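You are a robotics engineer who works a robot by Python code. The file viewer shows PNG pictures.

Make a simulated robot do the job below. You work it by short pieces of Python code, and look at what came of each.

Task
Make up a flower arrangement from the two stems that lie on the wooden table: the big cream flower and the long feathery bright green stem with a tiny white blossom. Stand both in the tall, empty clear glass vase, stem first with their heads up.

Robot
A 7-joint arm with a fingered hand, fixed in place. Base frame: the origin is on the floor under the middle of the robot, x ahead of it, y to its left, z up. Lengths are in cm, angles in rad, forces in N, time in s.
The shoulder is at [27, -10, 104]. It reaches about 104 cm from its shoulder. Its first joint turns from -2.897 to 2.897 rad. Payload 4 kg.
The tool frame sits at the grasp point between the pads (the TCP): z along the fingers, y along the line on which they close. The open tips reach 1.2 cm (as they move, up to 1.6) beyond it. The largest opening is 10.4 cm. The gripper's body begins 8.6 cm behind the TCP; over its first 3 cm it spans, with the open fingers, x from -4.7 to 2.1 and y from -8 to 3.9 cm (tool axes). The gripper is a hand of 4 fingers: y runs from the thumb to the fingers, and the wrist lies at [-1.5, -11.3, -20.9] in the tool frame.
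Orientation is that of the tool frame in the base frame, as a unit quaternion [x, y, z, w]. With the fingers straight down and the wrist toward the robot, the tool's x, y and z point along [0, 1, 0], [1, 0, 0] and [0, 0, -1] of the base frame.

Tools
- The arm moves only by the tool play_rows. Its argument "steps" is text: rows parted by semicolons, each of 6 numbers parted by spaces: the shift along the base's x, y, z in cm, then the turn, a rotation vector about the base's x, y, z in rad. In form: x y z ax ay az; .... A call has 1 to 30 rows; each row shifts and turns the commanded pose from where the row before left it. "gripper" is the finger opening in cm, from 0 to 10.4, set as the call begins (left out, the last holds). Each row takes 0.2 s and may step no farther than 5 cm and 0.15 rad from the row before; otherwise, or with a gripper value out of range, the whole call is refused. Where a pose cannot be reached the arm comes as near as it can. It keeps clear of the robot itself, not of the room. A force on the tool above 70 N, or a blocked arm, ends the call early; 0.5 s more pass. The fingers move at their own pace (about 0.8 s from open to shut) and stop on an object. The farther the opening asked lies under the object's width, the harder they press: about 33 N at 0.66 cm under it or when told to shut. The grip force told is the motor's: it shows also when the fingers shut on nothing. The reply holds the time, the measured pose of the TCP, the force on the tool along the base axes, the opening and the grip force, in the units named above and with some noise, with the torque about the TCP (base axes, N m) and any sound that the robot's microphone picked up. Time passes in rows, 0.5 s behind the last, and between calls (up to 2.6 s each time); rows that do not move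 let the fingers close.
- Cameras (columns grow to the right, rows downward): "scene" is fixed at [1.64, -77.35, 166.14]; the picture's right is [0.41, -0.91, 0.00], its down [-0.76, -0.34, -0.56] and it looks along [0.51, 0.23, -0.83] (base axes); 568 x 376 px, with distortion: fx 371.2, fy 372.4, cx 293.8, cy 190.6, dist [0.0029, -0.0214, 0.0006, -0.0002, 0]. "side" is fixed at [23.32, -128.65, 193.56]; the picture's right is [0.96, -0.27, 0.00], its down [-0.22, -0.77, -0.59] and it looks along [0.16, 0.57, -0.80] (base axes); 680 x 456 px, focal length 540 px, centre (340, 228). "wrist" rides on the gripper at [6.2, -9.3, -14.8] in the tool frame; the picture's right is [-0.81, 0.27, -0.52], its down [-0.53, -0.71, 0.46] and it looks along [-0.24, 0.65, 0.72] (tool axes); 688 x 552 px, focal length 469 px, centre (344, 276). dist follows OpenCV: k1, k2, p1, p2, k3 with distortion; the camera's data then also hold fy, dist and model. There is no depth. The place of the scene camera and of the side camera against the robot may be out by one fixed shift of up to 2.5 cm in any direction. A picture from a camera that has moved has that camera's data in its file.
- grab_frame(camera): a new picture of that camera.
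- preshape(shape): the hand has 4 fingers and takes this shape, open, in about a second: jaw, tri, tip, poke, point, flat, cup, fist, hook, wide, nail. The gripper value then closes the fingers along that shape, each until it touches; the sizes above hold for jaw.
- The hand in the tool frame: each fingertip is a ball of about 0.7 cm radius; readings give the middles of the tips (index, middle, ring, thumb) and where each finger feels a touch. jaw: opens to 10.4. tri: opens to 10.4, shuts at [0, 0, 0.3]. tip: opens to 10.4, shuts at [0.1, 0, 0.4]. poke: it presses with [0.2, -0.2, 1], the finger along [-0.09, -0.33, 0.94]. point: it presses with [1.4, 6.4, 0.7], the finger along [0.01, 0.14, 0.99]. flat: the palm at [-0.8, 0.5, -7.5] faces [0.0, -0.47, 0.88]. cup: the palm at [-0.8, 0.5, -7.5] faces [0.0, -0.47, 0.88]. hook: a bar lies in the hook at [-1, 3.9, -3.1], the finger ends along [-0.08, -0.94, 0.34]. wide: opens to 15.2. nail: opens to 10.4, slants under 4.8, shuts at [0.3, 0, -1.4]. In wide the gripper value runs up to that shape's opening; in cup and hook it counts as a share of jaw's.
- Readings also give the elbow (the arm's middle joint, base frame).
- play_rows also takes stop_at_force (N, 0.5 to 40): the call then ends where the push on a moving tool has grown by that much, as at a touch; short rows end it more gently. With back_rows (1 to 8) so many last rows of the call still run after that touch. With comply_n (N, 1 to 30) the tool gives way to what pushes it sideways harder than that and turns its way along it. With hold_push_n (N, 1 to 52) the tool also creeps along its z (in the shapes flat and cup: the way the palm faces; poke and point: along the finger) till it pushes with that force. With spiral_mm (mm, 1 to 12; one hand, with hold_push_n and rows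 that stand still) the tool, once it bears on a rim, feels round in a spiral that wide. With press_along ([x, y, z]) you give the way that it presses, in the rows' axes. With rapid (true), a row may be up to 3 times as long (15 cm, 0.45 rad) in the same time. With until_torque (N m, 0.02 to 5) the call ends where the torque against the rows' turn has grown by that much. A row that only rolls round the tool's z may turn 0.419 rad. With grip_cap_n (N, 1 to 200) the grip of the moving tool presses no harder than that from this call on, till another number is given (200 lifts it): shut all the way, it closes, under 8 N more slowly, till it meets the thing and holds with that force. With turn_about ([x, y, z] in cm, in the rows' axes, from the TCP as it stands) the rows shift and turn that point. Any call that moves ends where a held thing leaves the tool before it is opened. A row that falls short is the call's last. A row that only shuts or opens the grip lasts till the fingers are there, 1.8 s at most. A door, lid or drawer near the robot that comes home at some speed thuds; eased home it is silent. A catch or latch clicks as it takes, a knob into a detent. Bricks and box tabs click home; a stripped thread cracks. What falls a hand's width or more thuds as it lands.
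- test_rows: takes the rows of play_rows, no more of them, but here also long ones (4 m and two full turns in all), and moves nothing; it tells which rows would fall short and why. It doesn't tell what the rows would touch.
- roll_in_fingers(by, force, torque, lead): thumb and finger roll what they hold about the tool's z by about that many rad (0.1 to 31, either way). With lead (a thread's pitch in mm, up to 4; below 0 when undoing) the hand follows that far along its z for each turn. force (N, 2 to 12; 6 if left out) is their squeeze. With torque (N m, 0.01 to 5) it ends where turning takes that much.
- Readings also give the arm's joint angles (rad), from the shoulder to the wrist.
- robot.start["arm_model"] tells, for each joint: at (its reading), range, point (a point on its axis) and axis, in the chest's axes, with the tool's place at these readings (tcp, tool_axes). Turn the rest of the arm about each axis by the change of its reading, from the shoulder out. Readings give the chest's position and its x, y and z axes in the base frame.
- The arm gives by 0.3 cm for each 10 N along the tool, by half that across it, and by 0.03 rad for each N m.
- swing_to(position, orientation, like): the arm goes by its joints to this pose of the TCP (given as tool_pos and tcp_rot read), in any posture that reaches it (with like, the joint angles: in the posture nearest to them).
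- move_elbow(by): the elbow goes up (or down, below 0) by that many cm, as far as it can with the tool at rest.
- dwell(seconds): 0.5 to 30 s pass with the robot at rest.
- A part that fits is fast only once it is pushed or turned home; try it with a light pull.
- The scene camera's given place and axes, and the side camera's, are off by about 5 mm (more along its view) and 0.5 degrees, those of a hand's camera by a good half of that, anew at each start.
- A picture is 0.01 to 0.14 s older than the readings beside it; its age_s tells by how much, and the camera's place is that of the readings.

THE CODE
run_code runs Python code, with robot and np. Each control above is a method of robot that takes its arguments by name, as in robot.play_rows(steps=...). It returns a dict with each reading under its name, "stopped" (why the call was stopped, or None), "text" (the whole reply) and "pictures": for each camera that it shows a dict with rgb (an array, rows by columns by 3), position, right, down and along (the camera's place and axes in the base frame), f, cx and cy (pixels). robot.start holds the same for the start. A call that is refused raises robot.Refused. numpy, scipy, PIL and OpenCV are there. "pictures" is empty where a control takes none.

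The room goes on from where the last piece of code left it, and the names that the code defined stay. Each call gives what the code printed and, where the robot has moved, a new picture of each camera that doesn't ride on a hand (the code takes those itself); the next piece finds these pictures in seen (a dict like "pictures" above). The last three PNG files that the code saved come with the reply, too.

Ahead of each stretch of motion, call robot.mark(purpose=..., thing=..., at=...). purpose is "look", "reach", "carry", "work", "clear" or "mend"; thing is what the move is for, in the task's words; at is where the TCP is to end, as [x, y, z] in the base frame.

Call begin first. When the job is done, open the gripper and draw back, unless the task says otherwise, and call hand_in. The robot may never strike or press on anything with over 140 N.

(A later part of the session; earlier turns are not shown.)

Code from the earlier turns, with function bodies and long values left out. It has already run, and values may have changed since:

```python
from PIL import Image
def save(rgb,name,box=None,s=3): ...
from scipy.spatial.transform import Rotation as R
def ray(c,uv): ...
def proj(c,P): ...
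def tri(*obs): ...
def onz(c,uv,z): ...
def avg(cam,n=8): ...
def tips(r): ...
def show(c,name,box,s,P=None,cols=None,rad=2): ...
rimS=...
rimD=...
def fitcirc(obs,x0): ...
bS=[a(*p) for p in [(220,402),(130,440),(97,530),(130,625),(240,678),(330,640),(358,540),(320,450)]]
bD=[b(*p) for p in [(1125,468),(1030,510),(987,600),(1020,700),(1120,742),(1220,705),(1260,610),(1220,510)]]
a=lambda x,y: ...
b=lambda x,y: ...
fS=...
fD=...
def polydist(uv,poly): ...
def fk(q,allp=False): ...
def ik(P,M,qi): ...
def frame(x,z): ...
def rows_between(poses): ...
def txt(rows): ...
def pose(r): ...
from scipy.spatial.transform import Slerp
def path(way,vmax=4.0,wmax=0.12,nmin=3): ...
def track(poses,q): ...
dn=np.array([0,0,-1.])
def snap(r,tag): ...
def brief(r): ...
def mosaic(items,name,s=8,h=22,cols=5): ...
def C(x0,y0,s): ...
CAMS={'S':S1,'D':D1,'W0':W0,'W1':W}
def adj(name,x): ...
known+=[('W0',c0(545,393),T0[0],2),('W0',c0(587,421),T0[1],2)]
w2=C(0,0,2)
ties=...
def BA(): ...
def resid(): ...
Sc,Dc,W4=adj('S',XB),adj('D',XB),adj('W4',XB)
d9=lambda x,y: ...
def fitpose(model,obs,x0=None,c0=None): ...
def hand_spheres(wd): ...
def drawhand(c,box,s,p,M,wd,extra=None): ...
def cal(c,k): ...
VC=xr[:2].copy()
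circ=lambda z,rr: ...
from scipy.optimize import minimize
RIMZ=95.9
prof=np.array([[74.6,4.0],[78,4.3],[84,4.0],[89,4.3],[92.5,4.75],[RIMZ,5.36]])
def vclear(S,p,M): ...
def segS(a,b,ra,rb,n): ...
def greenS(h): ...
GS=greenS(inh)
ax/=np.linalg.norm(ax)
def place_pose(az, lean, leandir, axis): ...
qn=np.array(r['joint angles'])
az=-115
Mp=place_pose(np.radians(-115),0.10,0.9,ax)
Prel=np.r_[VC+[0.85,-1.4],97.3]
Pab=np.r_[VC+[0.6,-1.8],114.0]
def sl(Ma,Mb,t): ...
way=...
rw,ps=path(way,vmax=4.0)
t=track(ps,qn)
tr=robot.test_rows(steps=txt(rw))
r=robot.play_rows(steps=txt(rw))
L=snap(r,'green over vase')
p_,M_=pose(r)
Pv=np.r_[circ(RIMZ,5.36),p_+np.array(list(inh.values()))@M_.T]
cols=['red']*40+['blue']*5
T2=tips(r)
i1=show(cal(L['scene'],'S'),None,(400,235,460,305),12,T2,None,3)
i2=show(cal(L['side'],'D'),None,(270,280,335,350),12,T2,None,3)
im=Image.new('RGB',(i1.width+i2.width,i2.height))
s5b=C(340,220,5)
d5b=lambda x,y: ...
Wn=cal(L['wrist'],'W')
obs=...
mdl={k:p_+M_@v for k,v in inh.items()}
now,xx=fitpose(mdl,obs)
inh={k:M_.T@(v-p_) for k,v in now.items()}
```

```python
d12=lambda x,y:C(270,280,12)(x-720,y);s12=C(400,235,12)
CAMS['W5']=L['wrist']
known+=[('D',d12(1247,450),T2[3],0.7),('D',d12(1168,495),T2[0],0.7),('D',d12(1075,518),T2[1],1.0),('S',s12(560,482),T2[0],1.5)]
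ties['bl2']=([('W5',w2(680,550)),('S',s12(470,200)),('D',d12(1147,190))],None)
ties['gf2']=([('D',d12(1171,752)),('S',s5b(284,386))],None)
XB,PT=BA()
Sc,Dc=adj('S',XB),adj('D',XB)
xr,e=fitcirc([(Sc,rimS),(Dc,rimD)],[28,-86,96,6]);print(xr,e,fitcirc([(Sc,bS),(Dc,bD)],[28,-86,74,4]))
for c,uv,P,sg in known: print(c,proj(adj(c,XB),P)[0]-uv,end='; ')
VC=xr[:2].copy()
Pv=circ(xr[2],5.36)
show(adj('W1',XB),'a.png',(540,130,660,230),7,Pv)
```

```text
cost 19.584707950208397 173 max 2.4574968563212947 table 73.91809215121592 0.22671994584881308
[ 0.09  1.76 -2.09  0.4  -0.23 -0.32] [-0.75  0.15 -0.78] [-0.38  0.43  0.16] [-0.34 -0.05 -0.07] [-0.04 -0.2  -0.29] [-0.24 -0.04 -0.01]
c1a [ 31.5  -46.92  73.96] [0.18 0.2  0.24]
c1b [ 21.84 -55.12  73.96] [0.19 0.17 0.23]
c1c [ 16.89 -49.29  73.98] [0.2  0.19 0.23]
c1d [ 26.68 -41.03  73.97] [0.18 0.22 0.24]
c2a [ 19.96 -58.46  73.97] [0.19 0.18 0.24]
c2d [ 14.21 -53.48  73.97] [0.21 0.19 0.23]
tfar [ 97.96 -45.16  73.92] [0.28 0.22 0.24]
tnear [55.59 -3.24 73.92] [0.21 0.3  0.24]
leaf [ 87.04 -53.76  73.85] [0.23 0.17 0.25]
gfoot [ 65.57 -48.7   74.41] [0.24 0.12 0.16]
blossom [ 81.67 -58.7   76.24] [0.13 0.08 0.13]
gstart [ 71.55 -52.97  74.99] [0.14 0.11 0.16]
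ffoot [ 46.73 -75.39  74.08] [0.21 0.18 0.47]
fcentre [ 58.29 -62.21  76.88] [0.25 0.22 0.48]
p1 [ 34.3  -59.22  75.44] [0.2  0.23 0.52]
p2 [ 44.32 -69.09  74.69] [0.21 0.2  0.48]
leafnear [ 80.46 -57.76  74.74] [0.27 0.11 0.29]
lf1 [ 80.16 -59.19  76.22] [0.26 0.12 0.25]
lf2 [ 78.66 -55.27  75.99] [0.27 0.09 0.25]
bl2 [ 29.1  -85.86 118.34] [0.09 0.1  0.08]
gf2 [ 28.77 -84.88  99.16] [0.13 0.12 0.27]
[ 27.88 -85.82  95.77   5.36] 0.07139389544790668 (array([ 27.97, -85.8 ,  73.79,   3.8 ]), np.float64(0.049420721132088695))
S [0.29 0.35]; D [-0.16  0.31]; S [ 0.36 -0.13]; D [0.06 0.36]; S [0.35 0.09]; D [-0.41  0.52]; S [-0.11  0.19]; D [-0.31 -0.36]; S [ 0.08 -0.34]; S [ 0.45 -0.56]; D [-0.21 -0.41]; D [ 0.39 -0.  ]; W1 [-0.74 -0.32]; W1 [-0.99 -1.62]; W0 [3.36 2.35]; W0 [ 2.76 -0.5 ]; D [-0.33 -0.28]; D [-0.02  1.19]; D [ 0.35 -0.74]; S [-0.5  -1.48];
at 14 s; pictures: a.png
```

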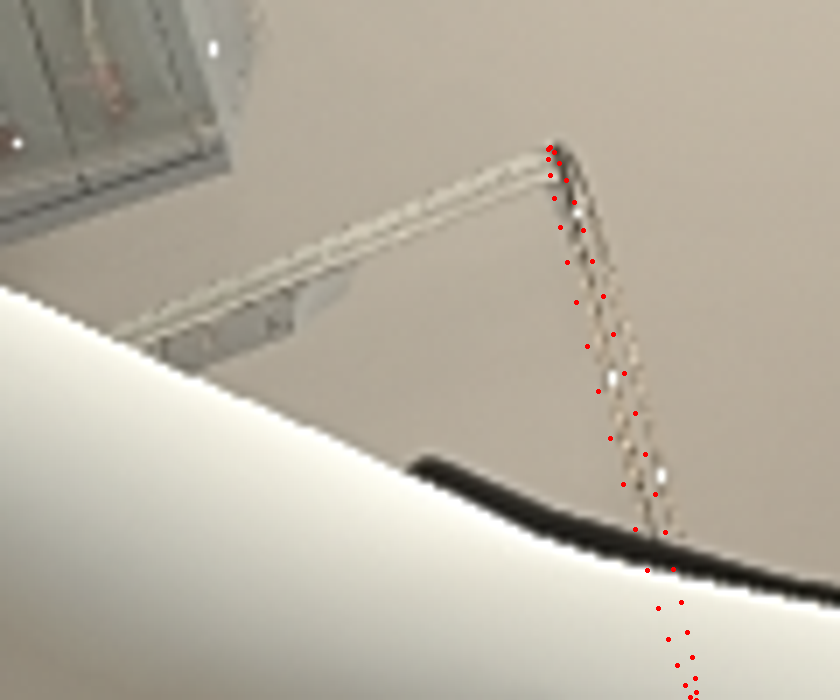

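```python
RIMZ=95.95;prof[-1,0]=RIMZ;zz=np.linspace(74.6,RIMZ,60);pp=np.c_[np.interp(zz,prof[:,0],prof[:,1]),zz]
GS=greenS(inh)
p_,M_=pose(r)
best=[]
for dx in np.arange(-.5,1.6,.25):
  for dy in np.arange(-2.5,0,.25):
    p=np.r_[VC+[dx,dy],97.4];best.append((min(vclear(hand_spheres(5),p,M_).min(),vclear(GS,p,M_).min()+.3),dx,dy))
print(sorted(best)[-3:])
_,dx,dy=max(best);Prel=np.r_[VC+[dx,dy],97.4]
print(Prel,[vclear(hand_spheres(k),Prel,M_).min() for k in (1,4,5,6,7)],vclear(GS,Prel,M_).min())
rw,ps=path([(p_,M_),(Prel,M_)],vmax=2.0)
print(min(vclear(GS,p,M).min() for p,M in ps))
robot.mark(purpose='carry',thing='long feathery bright green stem',at=np.round(Prel,1).tolist())
r=robot.play_rows(steps=txt(rw));brief(r)
L=snap(r,'green in vase')
p_,M_=pose(r)
def views(L,P=None,cols=None):
    show(cal(L['wrist'],'W'),'a.png',(0,0,688,552),2,P,cols)
    i1=show(cal(L['scene'],'S'),None,(330,240,470,376),6,P,cols);i2=show(cal(L['side'],'D'),None,(245,290,365,426),6,P,cols)
    im=Image.new('RGB',(i1.width+i2.width,i2.height));im.paste(i1,(0,0));im.paste(i2,(i1.width,0));im.save('c.png')
views(L,circ(RIMZ,5.36))
```

```text
[(np.float64(0.7512232064393893), np.float64(0.75), np.float64(-0.75)), (np.float64(0.7768060103053447), np.float64(0.75), np.float64(-1.25)), (np.float64(0.8120410837175058), np.float64(0.75), np.float64(-1.0))]
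[ 28.63 -86.82  97.4 ] [np.float64(1.2050594279342475), np.float64(0.9387615743767508), np.float64(0.8120410837175058), np.float64(0.41124024304986334), np.float64(-0.045484058645963)] 1.8325576885726742
1.8325576885726742
time: 16.2
tool_pos: [28.63, -87.07, 97.36]
tcp_rot: [0.788, -0.417, 0.269, 0.365]
contact_force: [0.2, 0.1, -0.5]
torque: [-0.01, 0.04, -0.01]
gripper_width: 0.81
grasp_force: 9.0
shape: jaw
fingertips: [[0.58, 0.57, 0.36], [-1.1, 0.62, 0.22], [-2.67, 0.83, -0.14], [0.1, -1.32, 0.19]]
touch: [[0.75, 1.17, -1.93], [-1.29, 0.95, -0.71], [-2.5, 0.36, -0.26], [-0.08, -1.57, -2.28]]
joint angles: [0.616, 1.297, -1.342, 1.817, -0.215, -0.337, 2.327]
elbow: [58.3, -37.22, 114.4]
joints allow a turn about the tool's z of: [3.491, -2.793]
chest position: [27.15, -0.27, 103.94]
chest axes: [[1.0, 0.0, -0.0016], [0.0, 1.0, 0.0023], [0.0016, -0.0023, 1.0]]
at 16 s; pictures: scene, side, a.png, c.png
```

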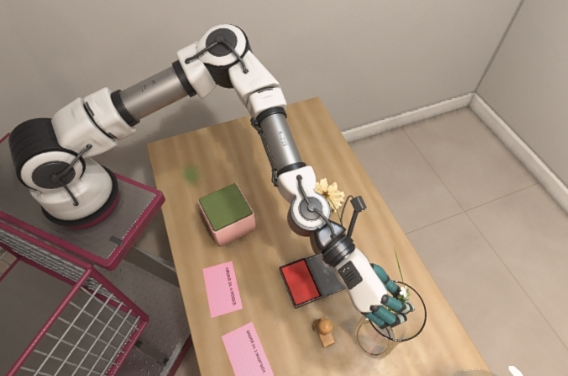

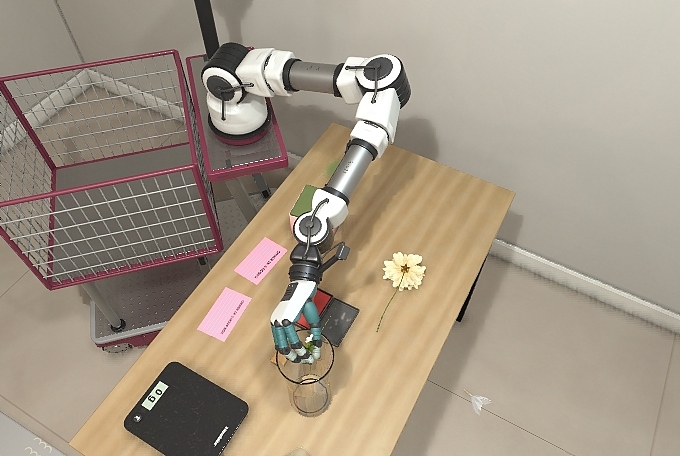

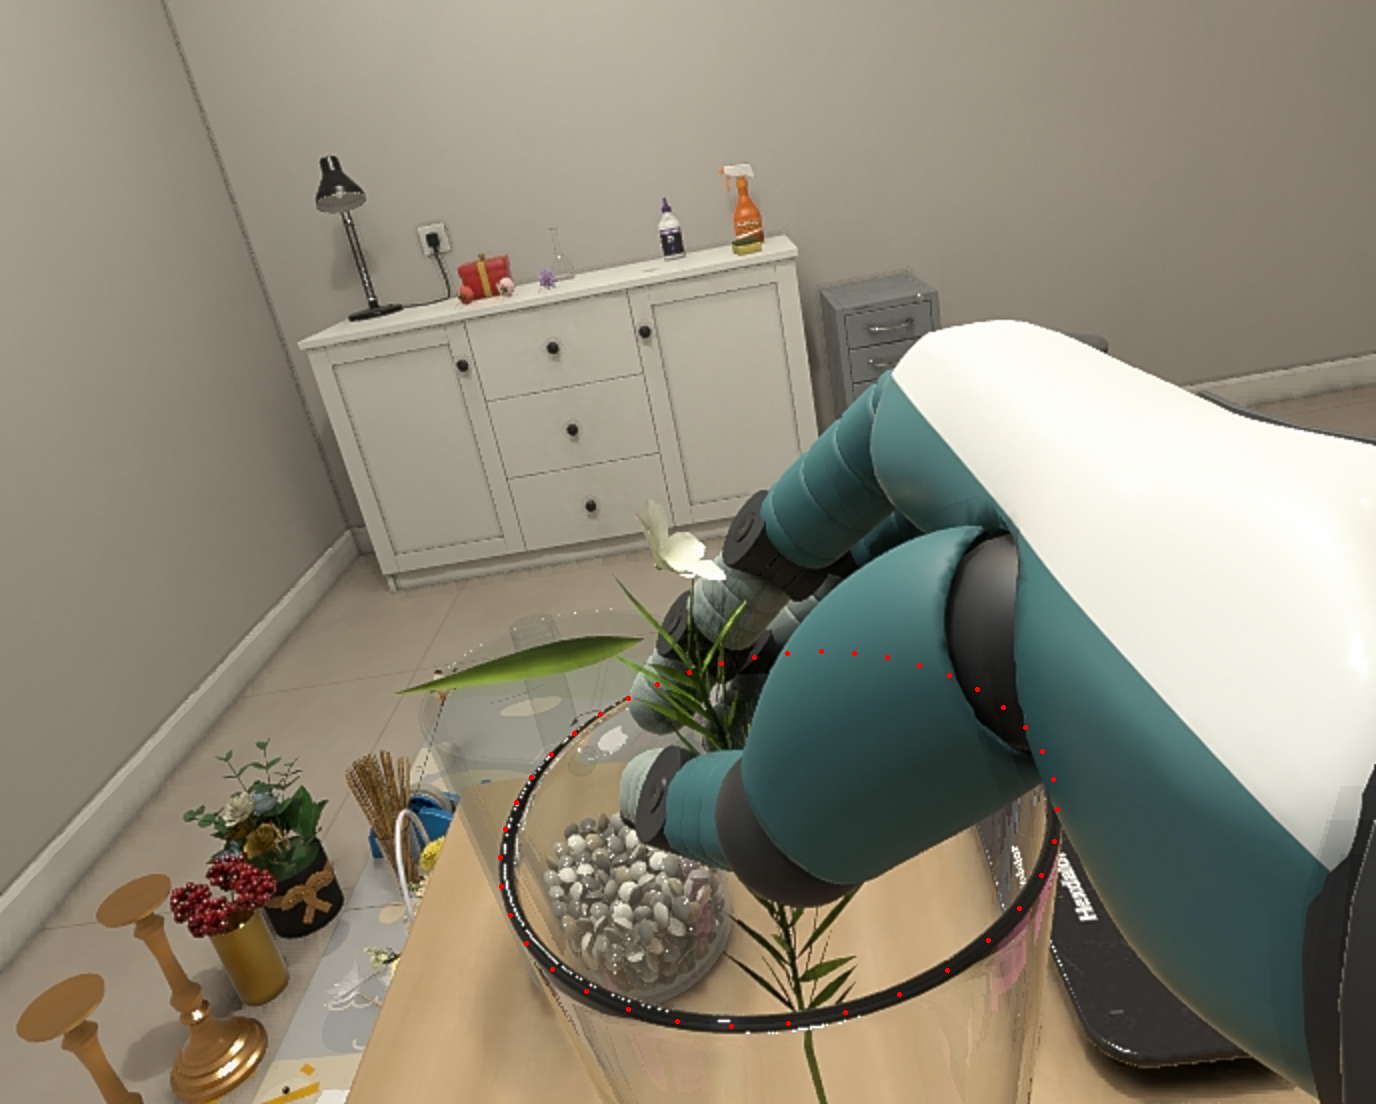

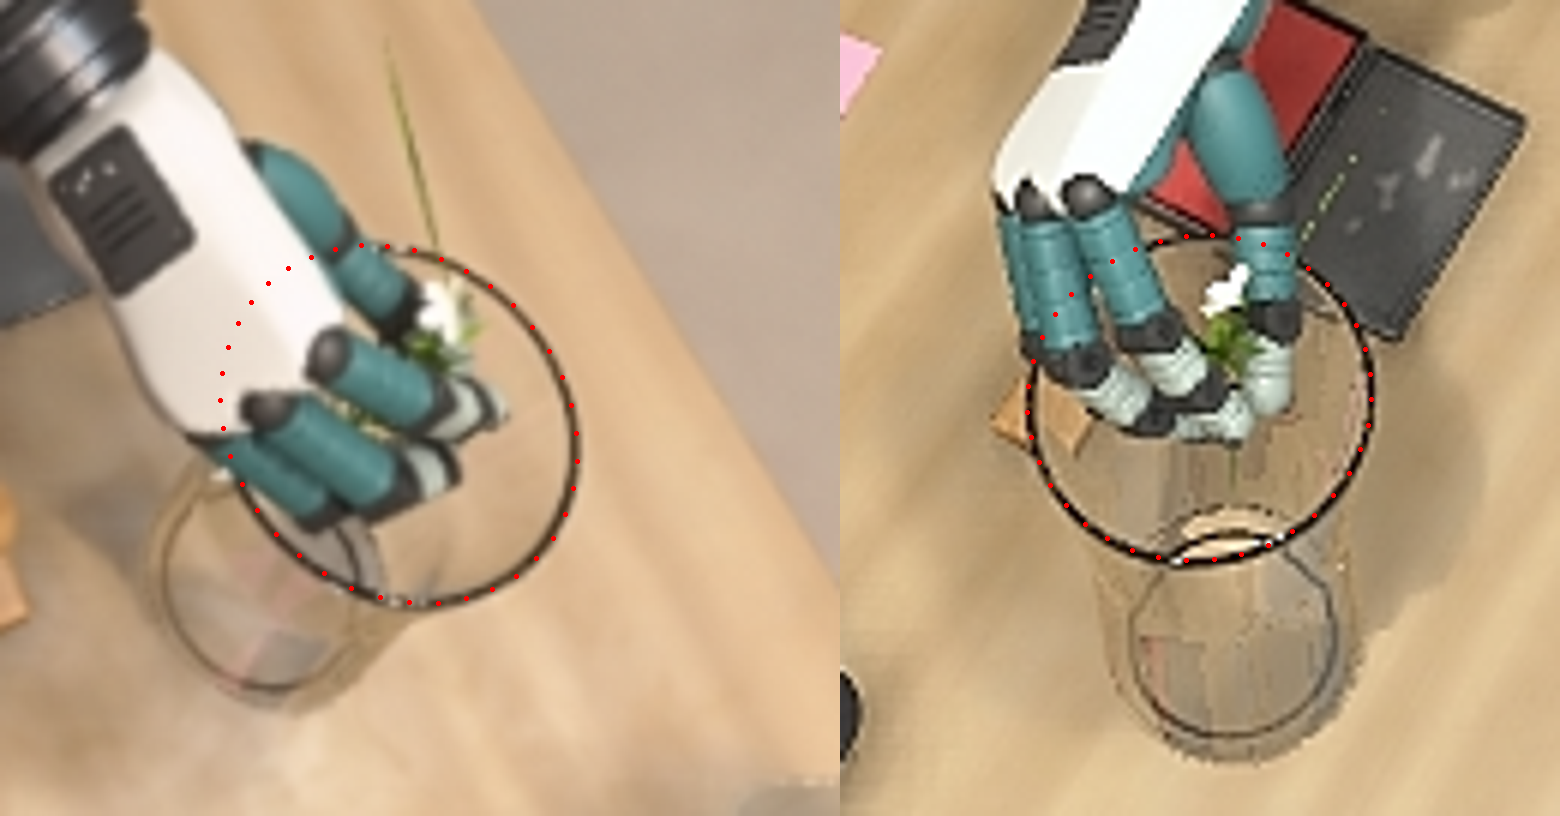

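```python
robot.mark(purpose='clear',thing='long feathery bright green stem',at=np.round(p_+[0,0.2,0],1).tolist())
r=robot.play_rows(steps='0 0.1 0 0 0 0; 0 0.1 0 0 0 0; 0 0 0 0 0 0',gripper=4.6);brief(r)
L=snap(r,'green released');views(L)
```

```text
time: 17.2
tool_pos: [28.67, -86.92, 97.5]
tcp_rot: [0.788, -0.418, 0.266, 0.364]
contact_force: [0.9, 0.0, 0.0]
torque: [-0.01, 0.0, 0.0]
gripper_width: 4.07
grasp_force: 0.0
shape: jaw
fingertips: [[0.67, 2.82, 0.38], [-1.23, 2.89, 0.28], [-2.62, 2.59, 0.03], [0.13, -2.96, 0.26]]
joint angles: [0.613, 1.295, -1.344, 1.824, -0.215, -0.34, 2.325]
elbow: [58.42, -36.77, 114.49]
joints allow a turn about the tool's z of: [3.491, -2.793]
chest position: [27.15, -0.27, 103.94]
chest axes: [[1.0, 0.0, -0.0016], [0.0, 1.0, 0.0023], [0.0016, -0.0023, 1.0]]
at 17 s; pictures: scene, side, a.png, c.png
```

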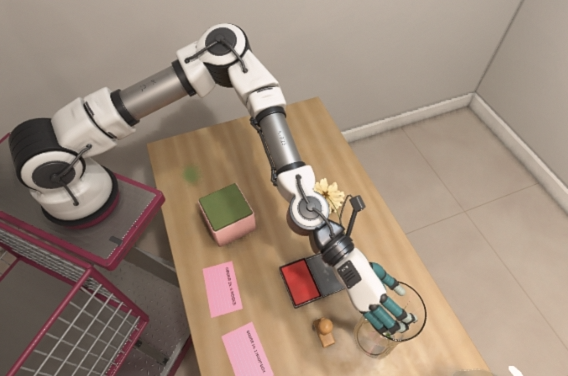

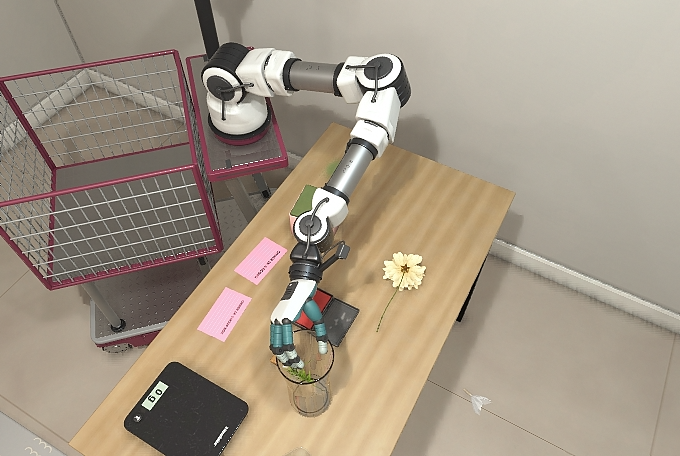

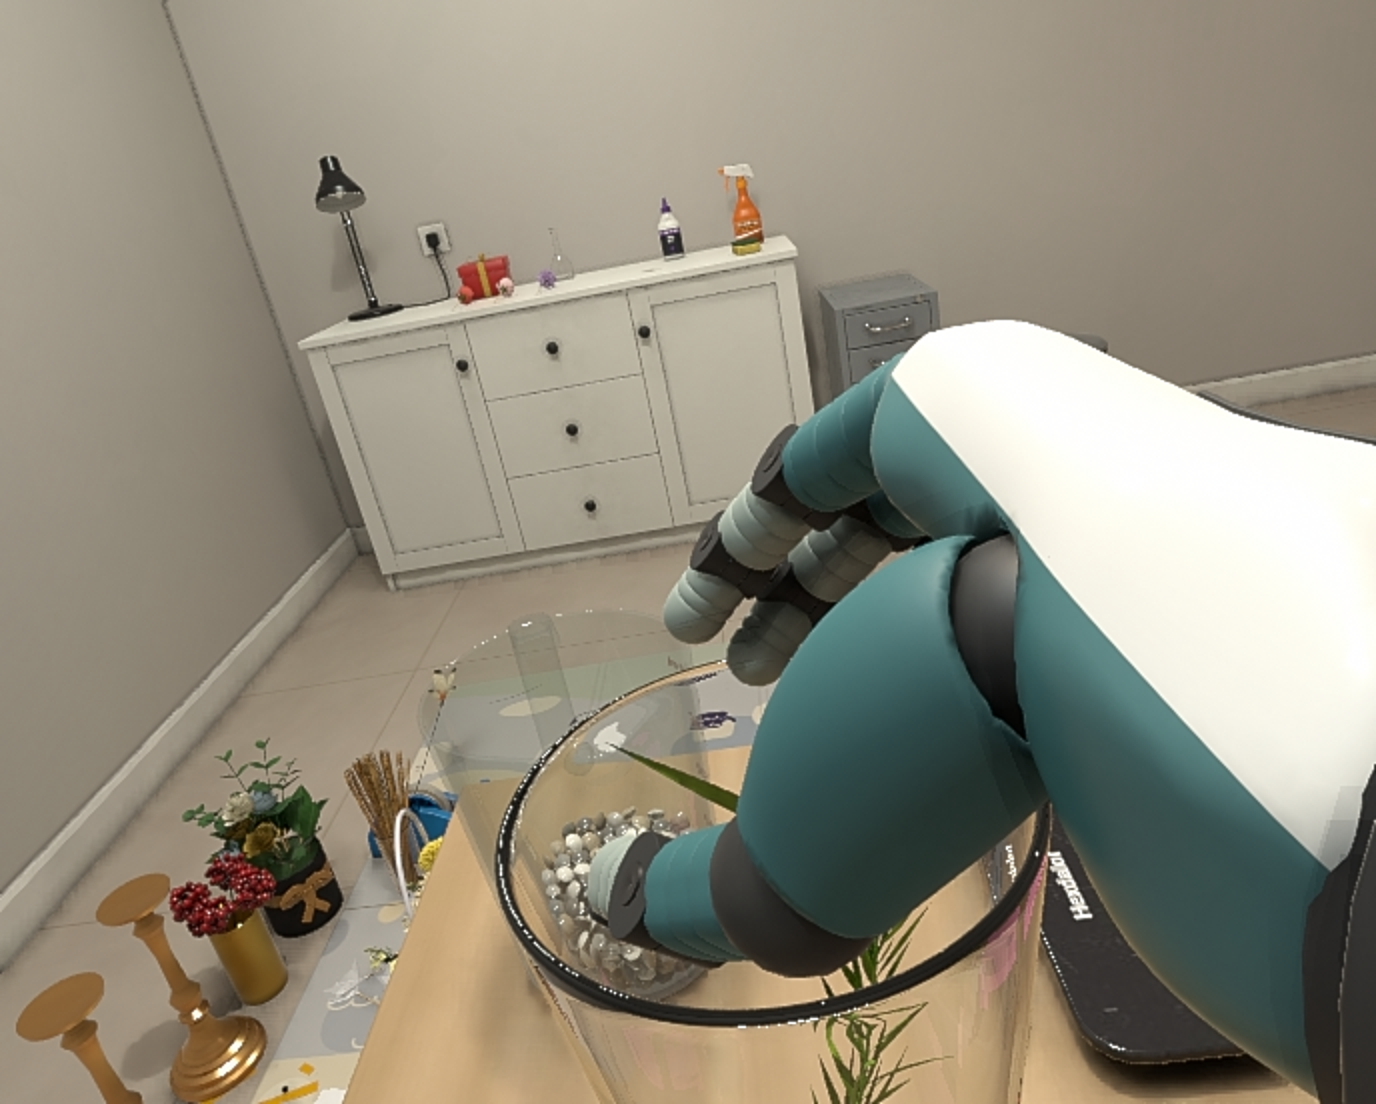

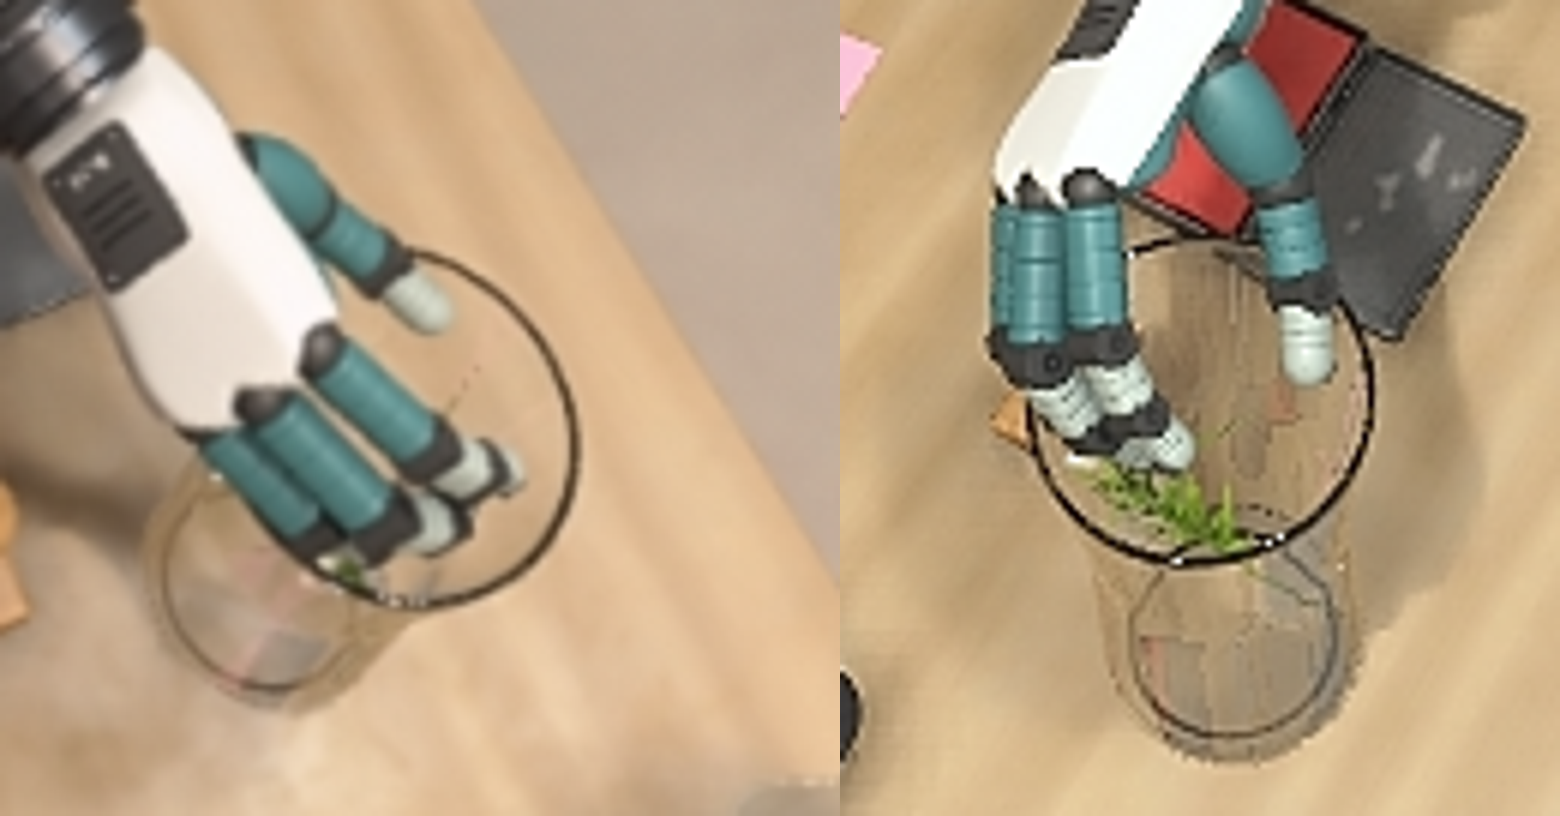

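```python
a=C(290,120,7);b=lambda x,y:C(360,210,7)(x-560,y)
fl=[]
for uv in fD[:-1]:
    zs=np.arange(70,84,0.05);e=[polydist(proj(Sc,onz(Dc,uv,z))[0],fS) for z in zs]
    fl.append(onz(Dc,uv,zs[np.argmin(e)]))
fl=np.array([PT['fcentre']]+fl+[PT['ffoot']])
print(np.c_[fl,np.r_[0,np.cumsum(np.linalg.norm(np.diff(fl,axis=0),axis=1))]])
out=[b(*p) for p in [(835,293),(990,322),(1022,400),(1015,457),(962,552),(845,567),(795,535),(722,475),(718,415),(728,357),(793,305)]]
for uv in out: P=onz(Dc,uv,75);print(P,np.linalg.norm((P-fl[0])[:2]))
uf=fl[2]-fl[4];uf[2]=0;uf/=np.linalg.norm(uf);print(uf)
thf=0.12
Mf=frame(uf,np.cos(thf)*dn-np.sin(thf)*uf)
Pf=(fl[2]+fl[3])/2+[0,0,10]
p_,M_=pose(r)
way=[(p_,M_),(p_+[0.2,1.2,5.0],M_),(np.array([40,-78,103.]),sl(M_,Mf,0.4)),(np.array([52,-68.5,95.]),sl(M_,Mf,0.88)),(Pf,Mf)]
rw,ps=path(way,vmax=3.6)
t=track(ps,np.array(r['joint angles']))
for (p,M),q in zip(ps,t): print(p,round(vclear(hand_spheres(4.6),p,M).min(),1),q)
tr=robot.test_rows(steps=txt(rw));print(len(rw),tr['text'])
cW=dict(L['wrist']);A0=np.array([cW['right'],cW['down'],cW['along']])@M_
cW['right'],cW['down'],cW['along']=A0@Mf.T;cW['position']=Pf+Mf@M_.T@(cW['position']-p_)
show(cW,'a.png',(0,0,688,552),1.5,fl,rad=4)
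```

```text
[[ 58.29 -62.21  76.88   0.  ]
 [ 57.67 -63.17  77.15   1.17]
 [ 56.6  -64.7   77.15   3.04]
 [ 55.4  -66.28  76.85   5.05]
 [ 54.12 -67.66  76.3    7.01]
 [ 52.62 -68.91  75.85   9.01]
 [ 51.01 -70.26  75.25  11.2 ]
 [ 49.42 -71.87  74.65  13.54]
 [ 47.94 -73.67  74.4   15.89]
 [ 46.73 -75.39  74.08  18.01]]
[ 59.12 -55.95  75.  ] 6.31541344206457
[ 64.19 -58.7   75.  ] 6.863208268652589
[ 64.1  -62.19  75.  ] 5.812658280928341
[ 62.98 -64.38  75.  ] 5.175508042402502
[ 59.77 -67.53  75.  ] 5.5280880735448585
[ 55.59 -66.98  75.  ] 5.483849215661449
[ 54.32 -65.28  75.  ] 5.017734776419212
[ 52.61 -62.24  75.  ] 5.672768574683637
[ 53.27 -59.81  75.  ] 5.558052184766245
[ 54.41 -57.54  75.  ] 6.063648994276699
[ 57.45 -56.03  75.  ] 6.2341390647061585
[0.64 0.77 0.  ]
[ 28.67 -86.92  97.5 ] 1.0 [ 0.61  1.3  -1.34  1.81 -0.22 -0.33  2.32  0.  ]
[ 28.69 -86.64  99.08] 1.8 [ 0.61  1.26 -1.35  1.82 -0.24 -0.32  2.31  0.  ]
[ 28.8  -86.04 101.98] 4.2 [ 0.59  1.19 -1.36  1.83 -0.29 -0.3   2.3   0.  ]
[ 29.26 -84.99 102.63] 4.5 [ 0.58  1.17 -1.38  1.88 -0.34 -0.39  2.25  0.  ]
[ 30.58 -83.79 102.77] 4.5 [ 0.56  1.16 -1.4   1.92 -0.39 -0.5   2.19  0.  ]
[ 32.53 -82.51 102.88] 5.2 [ 0.53  1.15 -1.43  1.96 -0.45 -0.59  2.13  0.  ]
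[ 34.82 -81.17 102.95] 6.1 [ 0.49  1.14 -1.45  1.99 -0.51 -0.67  2.07  0.  ]
[ 37.18 -79.81 102.98] 6.5 [ 0.46  1.13 -1.47  2.01 -0.58 -0.74  2.01  0.  ]
[ 39.33 -78.47 103.  ] 7.6 [ 0.43  1.11 -1.49  2.02 -0.66 -0.8   1.96  0.  ]
[ 41.1  -77.17 102.92] 8.9 [ 0.41  1.1  -1.5   2.03 -0.73 -0.87  1.9   0.  ]
[ 42.8  -75.86 102.48] 10.3 [ 0.39  1.09 -1.52  2.03 -0.81 -0.93  1.85  0.  ]
[ 44.45 -74.55 101.7 ] 11.8 [ 0.38  1.09 -1.52  2.03 -0.87 -0.99  1.79  0.  ]
[ 46.09 -73.23 100.63] 13.4 [ 0.37  1.09 -1.53  2.02 -0.94 -1.04  1.74  0.  ]
[ 47.71 -71.91  99.31] 15.2 [ 0.35  1.1  -1.52  2.01 -0.99 -1.09  1.68  0.  ]
[ 49.34 -70.59  97.78] 17.2 [ 0.34  1.12 -1.52  2.   -1.05 -1.13  1.63  0.  ]
[ 50.99 -69.28  96.08] 19.5 [ 0.32  1.14 -1.51  1.98 -1.1  -1.17  1.57  0.  ]
[ 52.67 -67.99  94.11] 21.9 [ 0.3   1.16 -1.49  1.96 -1.14 -1.19  1.53  0.  ]
[ 54.34 -66.72  90.85] 23.7 [ 0.29  1.21 -1.46  1.95 -1.14 -1.21  1.48  0.  ]
[ 55.46 -65.89  88.27] 24.4 [ 0.28  1.24 -1.43  1.95 -1.14 -1.21  1.44  0.  ]
[ 56.   -65.49  87.  ] 24.9 [ 0.27  1.26 -1.41  1.94 -1.14 -1.21  1.43  0.  ]
19 every row is in reach
fingertips at the last pose, as now bent (base frame): [[58.5, -66.8, 86.6], [57.4, -68.1, 86.9], [56.4, -69.3, 87.3], [53.5, -63.4, 86.8]]
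at 17 s; pictures: scene, side, a.png
```

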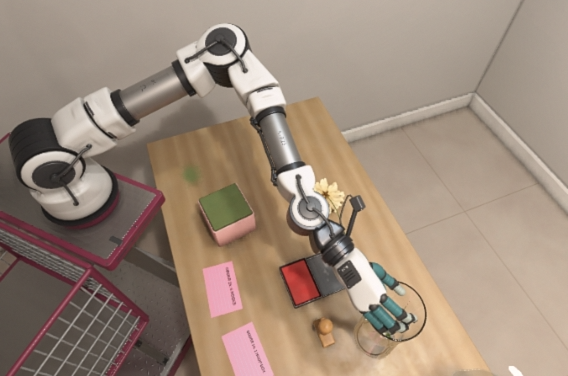

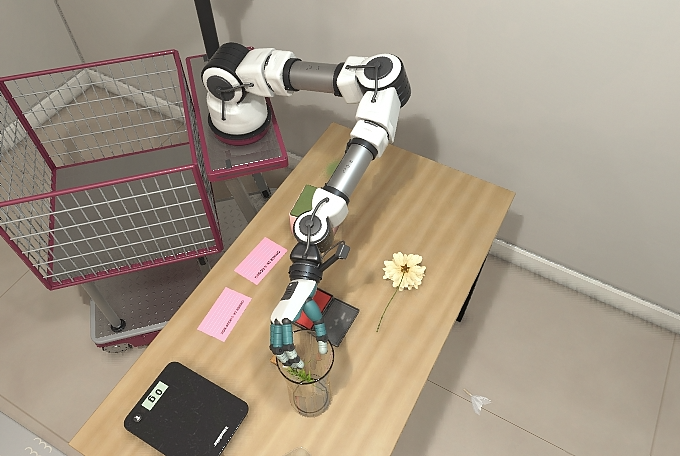

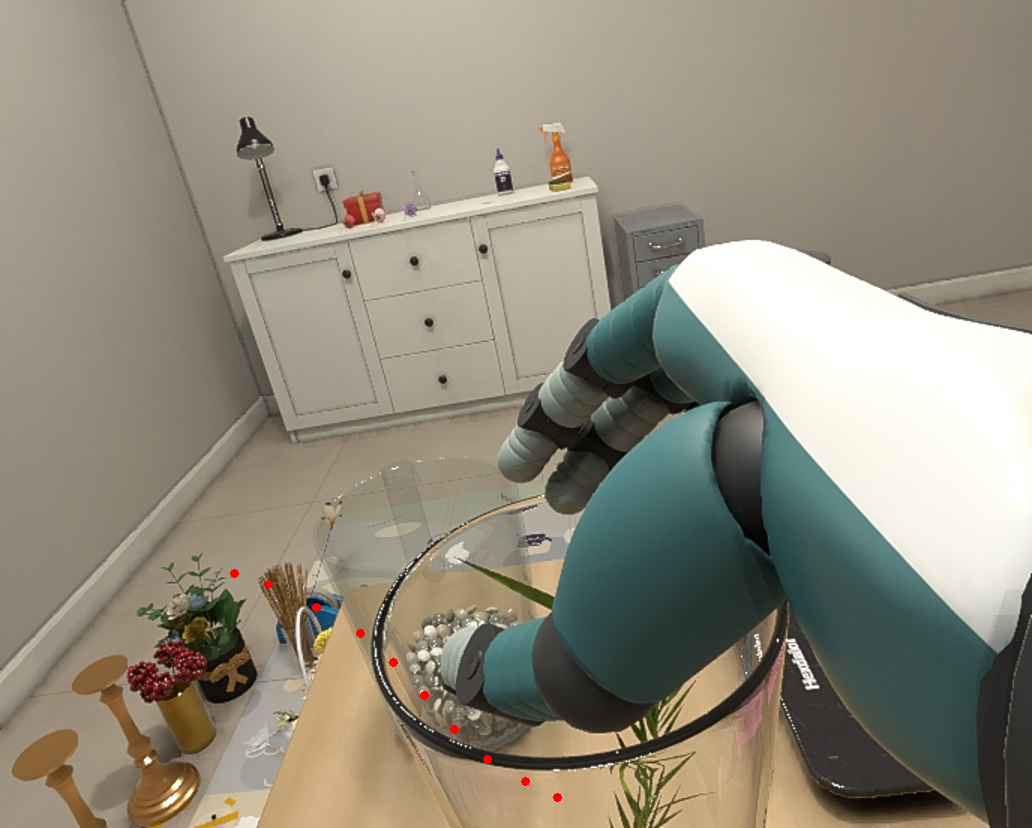

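```python
way=[(p_,M_),(p_+[0.4,1.4,4.2],M_),(np.array([40,-78,103.5]),sl(M_,Mf,0.4)),(np.array([52,-68.5,95.]),sl(M_,Mf,0.88)),(Pf,Mf)]
rw,ps=path(way,vmax=3.6)
robot.mark(purpose='reach',thing='big cream flower',at=np.round(Pf,1).tolist())
r=robot.play_rows(steps=txt(rw));brief(r)
L=snap(r,'over flower');CAMS['W6']=L['wrist']
show(adj('W6',XB),'a.png',(0,200,480,552),3,fl,rad=2)
i1=show(L['scene'],None,(345,270,435,370),8);i2=show(L['side'],None,(260,320,350,425),8)
im=Image.new('RGB',(i1.width+i2.width,i2.height));im.paste(i1,(0,0));im.paste(i2,(i1.width,0));im.save('c.png')
```

```text
time: 21.4
tool_pos: [56.17, -65.34, 86.87]
tcp_rot: [0.906, 0.42, -0.054, 0.026]
contact_force: [0.7, 0.3, -0.2]
torque: [-0.02, 0.02, -0.01]
gripper_width: 4.52
grasp_force: 0.0
shape: jaw
fingertips: [[0.58, 3.03, 0.39], [-1.15, 2.94, 0.29], [-2.71, 3.03, 0.1], [0.03, -3.17, 0.31]]
joint angles: [0.267, 1.246, -1.41, 1.951, -1.136, -1.201, 1.422]
elbow: [64.8, -24.47, 116.93]
joints allow a turn about the tool's z of: [1.047, -5.585]
chest position: [27.17, -0.22, 103.93]
chest axes: [[1.0, 0.0, -0.0018], [0.0, 1.0, 0.0019], [0.0018, -0.0019, 1.0]]
at 21 s; pictures: scene, side, a.png, c.png
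```

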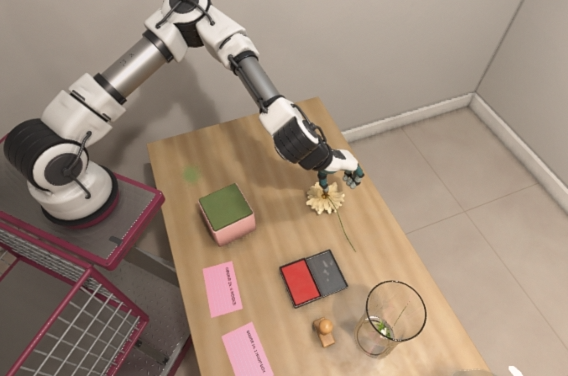

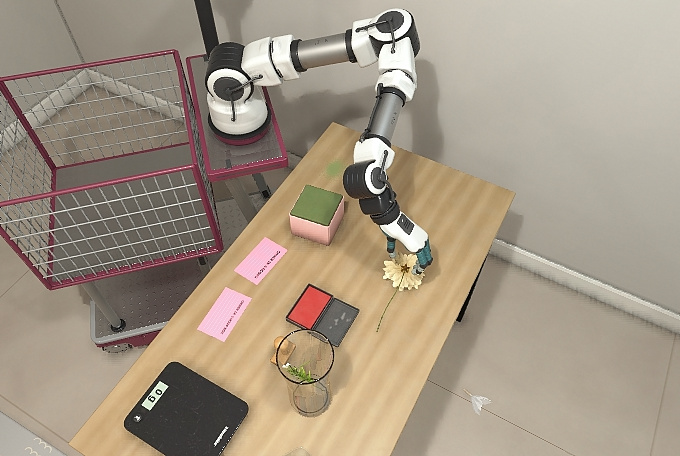

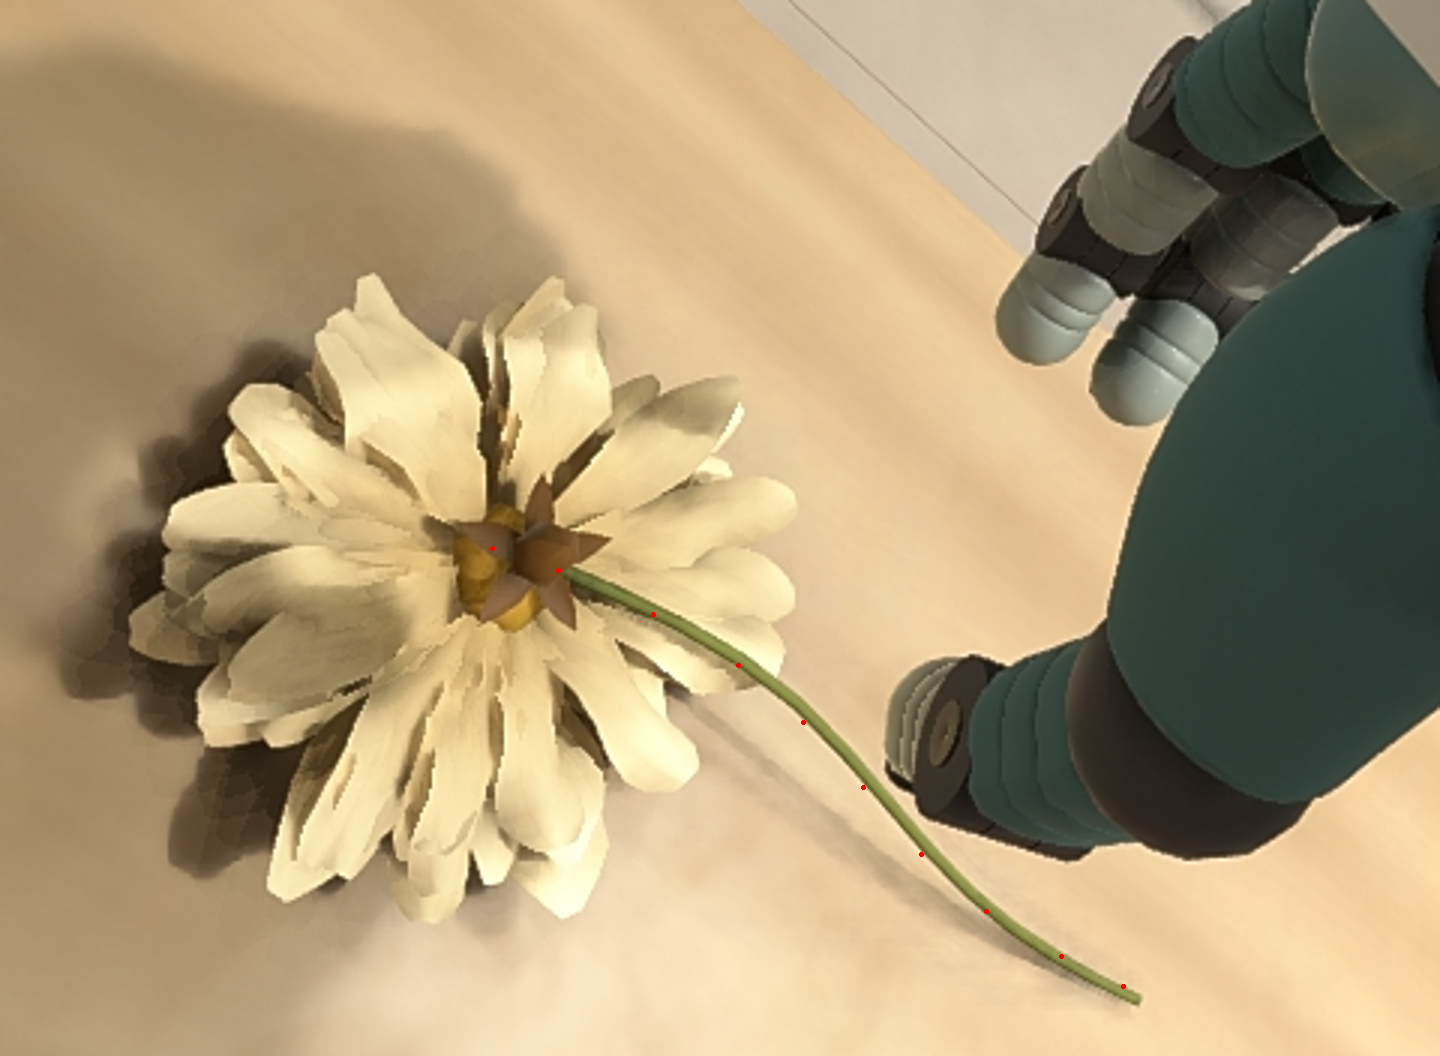

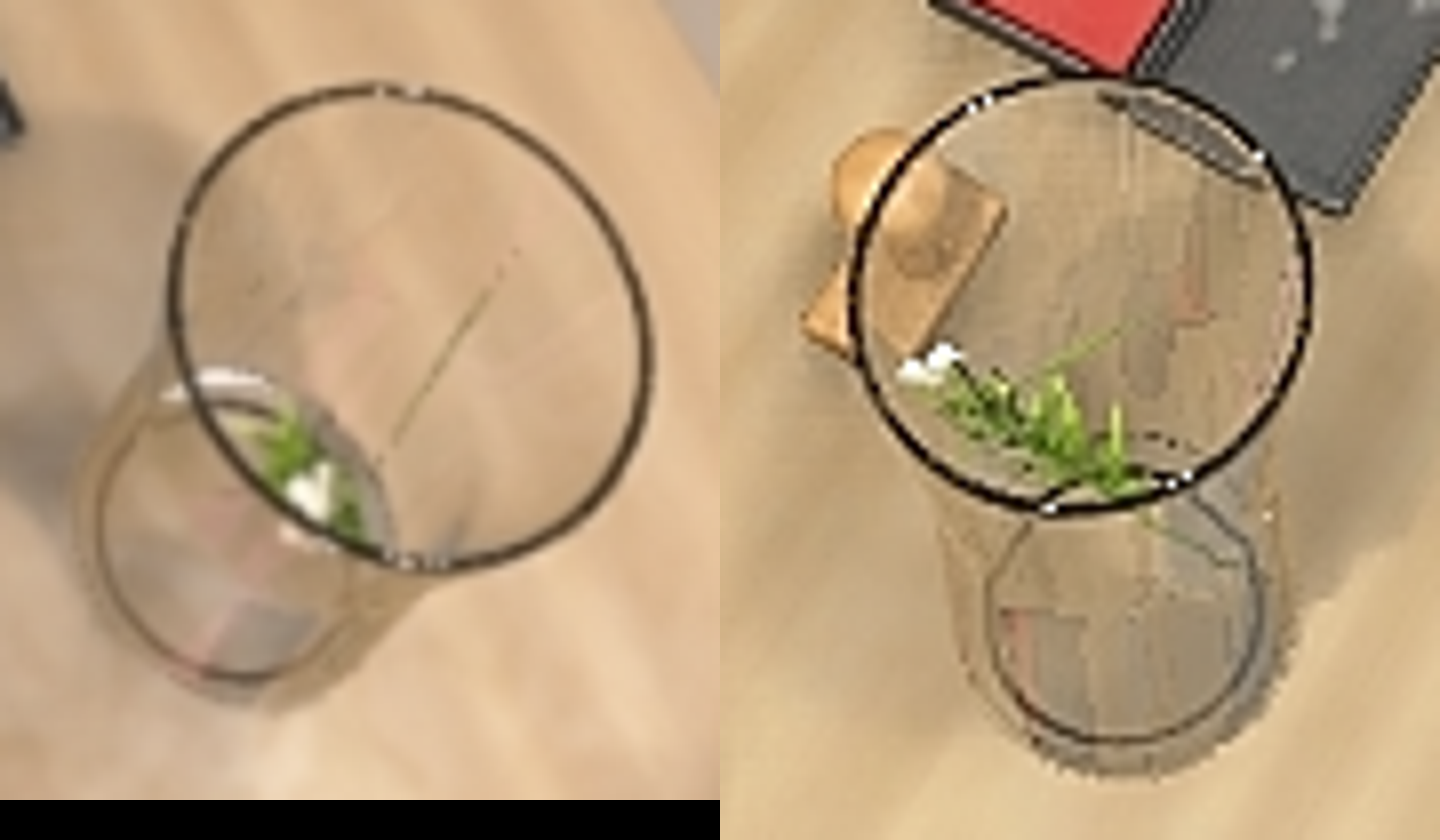

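```python
c3b=C(0,200,3)
ties['ffoot'][0].append(('W6',c3b(1140,1000)))
ties['fjoin']=([('W6',c3b(562,571)),('D',b(872,425)),('S',a(258,535))],None)
XB,PT=BA();Sc,Dc,W6=adj('S',XB),adj('D',XB),adj('W6',XB)
fW=[c3b(*p) for p in [(565,572),(610,589),(655,611),(700,636),(745,665),(790,699),(830,740),(870,786),(920,846),(985,912),(1060,961),(1138,999)]]
fl2=[]
for uv in fW:
    zs=np.arange(72,82,0.05)
    e1=np.array([polydist(proj(Dc,onz(W6,uv,z))[0],fD) for z in zs]);e2=np.array([polydist(proj(Sc,onz(W6,uv,z))[0],fS) for z in zs])
    P=onz(W6,uv,zs[np.argmin(e1**2+e2**2)]);fl2.append(P);print(P,zs[e1.argmin()].round(2),zs[e2.argmin()].round(2),np.linalg.norm(P-PT['fcentre']).round(1))
fl2=np.array(fl2)
# matching petals
i1=show(Sc,None,(300,170,350,222),13);i2=show(Dc,None,(378,243,433,298),13)
im=Image.new('RGB',(i1.width+i2.width,i2.height));im.paste(i1,(0,0));im.paste(i2,(i1.width,0));im.save('c.png')
pet=[(372,274),(555,277),(738,378),(795,500),(795,597),(775,670),(690,780),(570,917),(430,921),(280,900),(205,745),(130,632),(165,520),(235,395)]
for z in (75,76):
    print(z,[tuple(np.round((proj(Dc,onz(W6,c3b(*p),z))[0]+.5-[378,243])*13+[650,0]).astype(int).tolist()) for p in pet])
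cols=['blue']*14+['red']*14
PP=np.array([onz(W6,c3b(*p),z) for z in (75,76) for p in pet])
i1=show(Sc,None,(300,170,350,222),13,PP,cols,3);i2=show(Dc,None,(378,243,433,298),13,PP,cols,3)
im=Image.new('RGB',(i1.width+i2.width,i2.height));im.paste(i1,(0,0));im.paste(i2,(i1.width,0));im.save('c.png')
```

```text
cost 20.638348457462165 181 max 2.52077881822648 table 73.93544367429553 0.22293541648817491
[ 0.12  1.81 -1.99  0.34 -0.18 -0.27] [-0.82  0.19 -0.82] [-0.32  0.35  0.13] [-0.33  0.03 -0.08] [-0.05 -0.21 -0.24] [-0.26 -0.   -0.  ]
c1a [ 31.44 -46.92  73.98] [0.17 0.19 0.24]
c1b [ 21.77 -55.12  73.98] [0.17 0.17 0.23]
c1c [ 16.82 -49.28  73.99] [0.18 0.18 0.23]
c1d [ 26.61 -41.03  73.98] [0.17 0.21 0.24]
c2a [ 19.89 -58.46  73.98] [0.17 0.17 0.24]
c2d [ 14.14 -53.47  73.99] [0.18 0.18 0.23]
tfar [ 97.87 -45.23  73.94] [0.27 0.22 0.23]
tnear [55.54 -3.27 73.94] [0.21 0.3  0.24]
leaf [ 87.03 -53.79  73.82] [0.26 0.17 0.25]
gfoot [ 65.53 -48.72  74.39] [0.24 0.12 0.17]
blossom [ 81.64 -58.73  76.21] [0.11 0.07 0.12]
gstart [ 71.51 -53.    74.97] [0.12 0.1  0.16]
ffoot [ 46.48 -75.48  74.44] [0.11 0.12 0.18]
fcentre [ 58.21 -62.25  76.93] [0.24 0.22 0.48]
p1 [ 34.23 -59.24  75.49] [0.18 0.23 0.51]
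p2 [ 44.24 -69.12  74.75] [0.2  0.19 0.47]
leafnear [ 80.41 -57.79  74.69] [0.25 0.1  0.29]
lf1 [ 80.1  -59.22  76.18] [0.24 0.11 0.25]
lf2 [ 78.61 -55.3   75.95] [0.26 0.08 0.25]
bl2 [ 29.1  -85.87 118.35] [0.08 0.1  0.08]
gf2 [ 28.73 -84.89  99.19] [0.12 0.12 0.27]
fjoin [ 57.63 -63.09  77.51] [0.09 0.1  0.21]
[ 57.63 -63.25  77.25] 77.3 76.4 1.2
[ 57.18 -63.89  77.45] 77.5 73.2 2.0
[ 56.64 -64.6   77.5 ] 77.5 74.95 2.9
[ 56.06 -65.39  77.4 ] 77.4 76.25 3.8
[ 55.39 -66.24  77.2 ] 77.15 77.45 4.9
[ 54.61 -67.14  76.95] 76.95 79.65 6.1
[ 53.69 -68.01  76.55] 76.5 77.05 7.3
[ 52.65 -68.89  76.15] 76.15 76.6 8.7
[ 51.23 -70.05  75.6 ] 75.55 75.85 10.6
[ 49.47 -71.79  74.75] 74.75 74.0 13.1
[ 47.89 -73.63  74.4 ] 74.35 76.15 15.6
[ 46.47 -75.46  74.4 ] 74.4 74.7 17.9
75 [(1265, 287), (1320, 438), (1267, 626), (1141, 694), (1032, 695), (951, 676), (835, 596), (713, 500), (709, 396), (723, 296), (833, 234), (911, 177), (1002, 182), (1118, 209)]
76 [(1248, 251), (1301, 396), (1249, 577), (1127, 642), (1022, 644), (944, 625), (832, 548), (713, 456), (710, 356), (723, 259), (830, 199), (906, 144), (993, 150), (1106, 175)]
at 21 s; pictures: c.png
```

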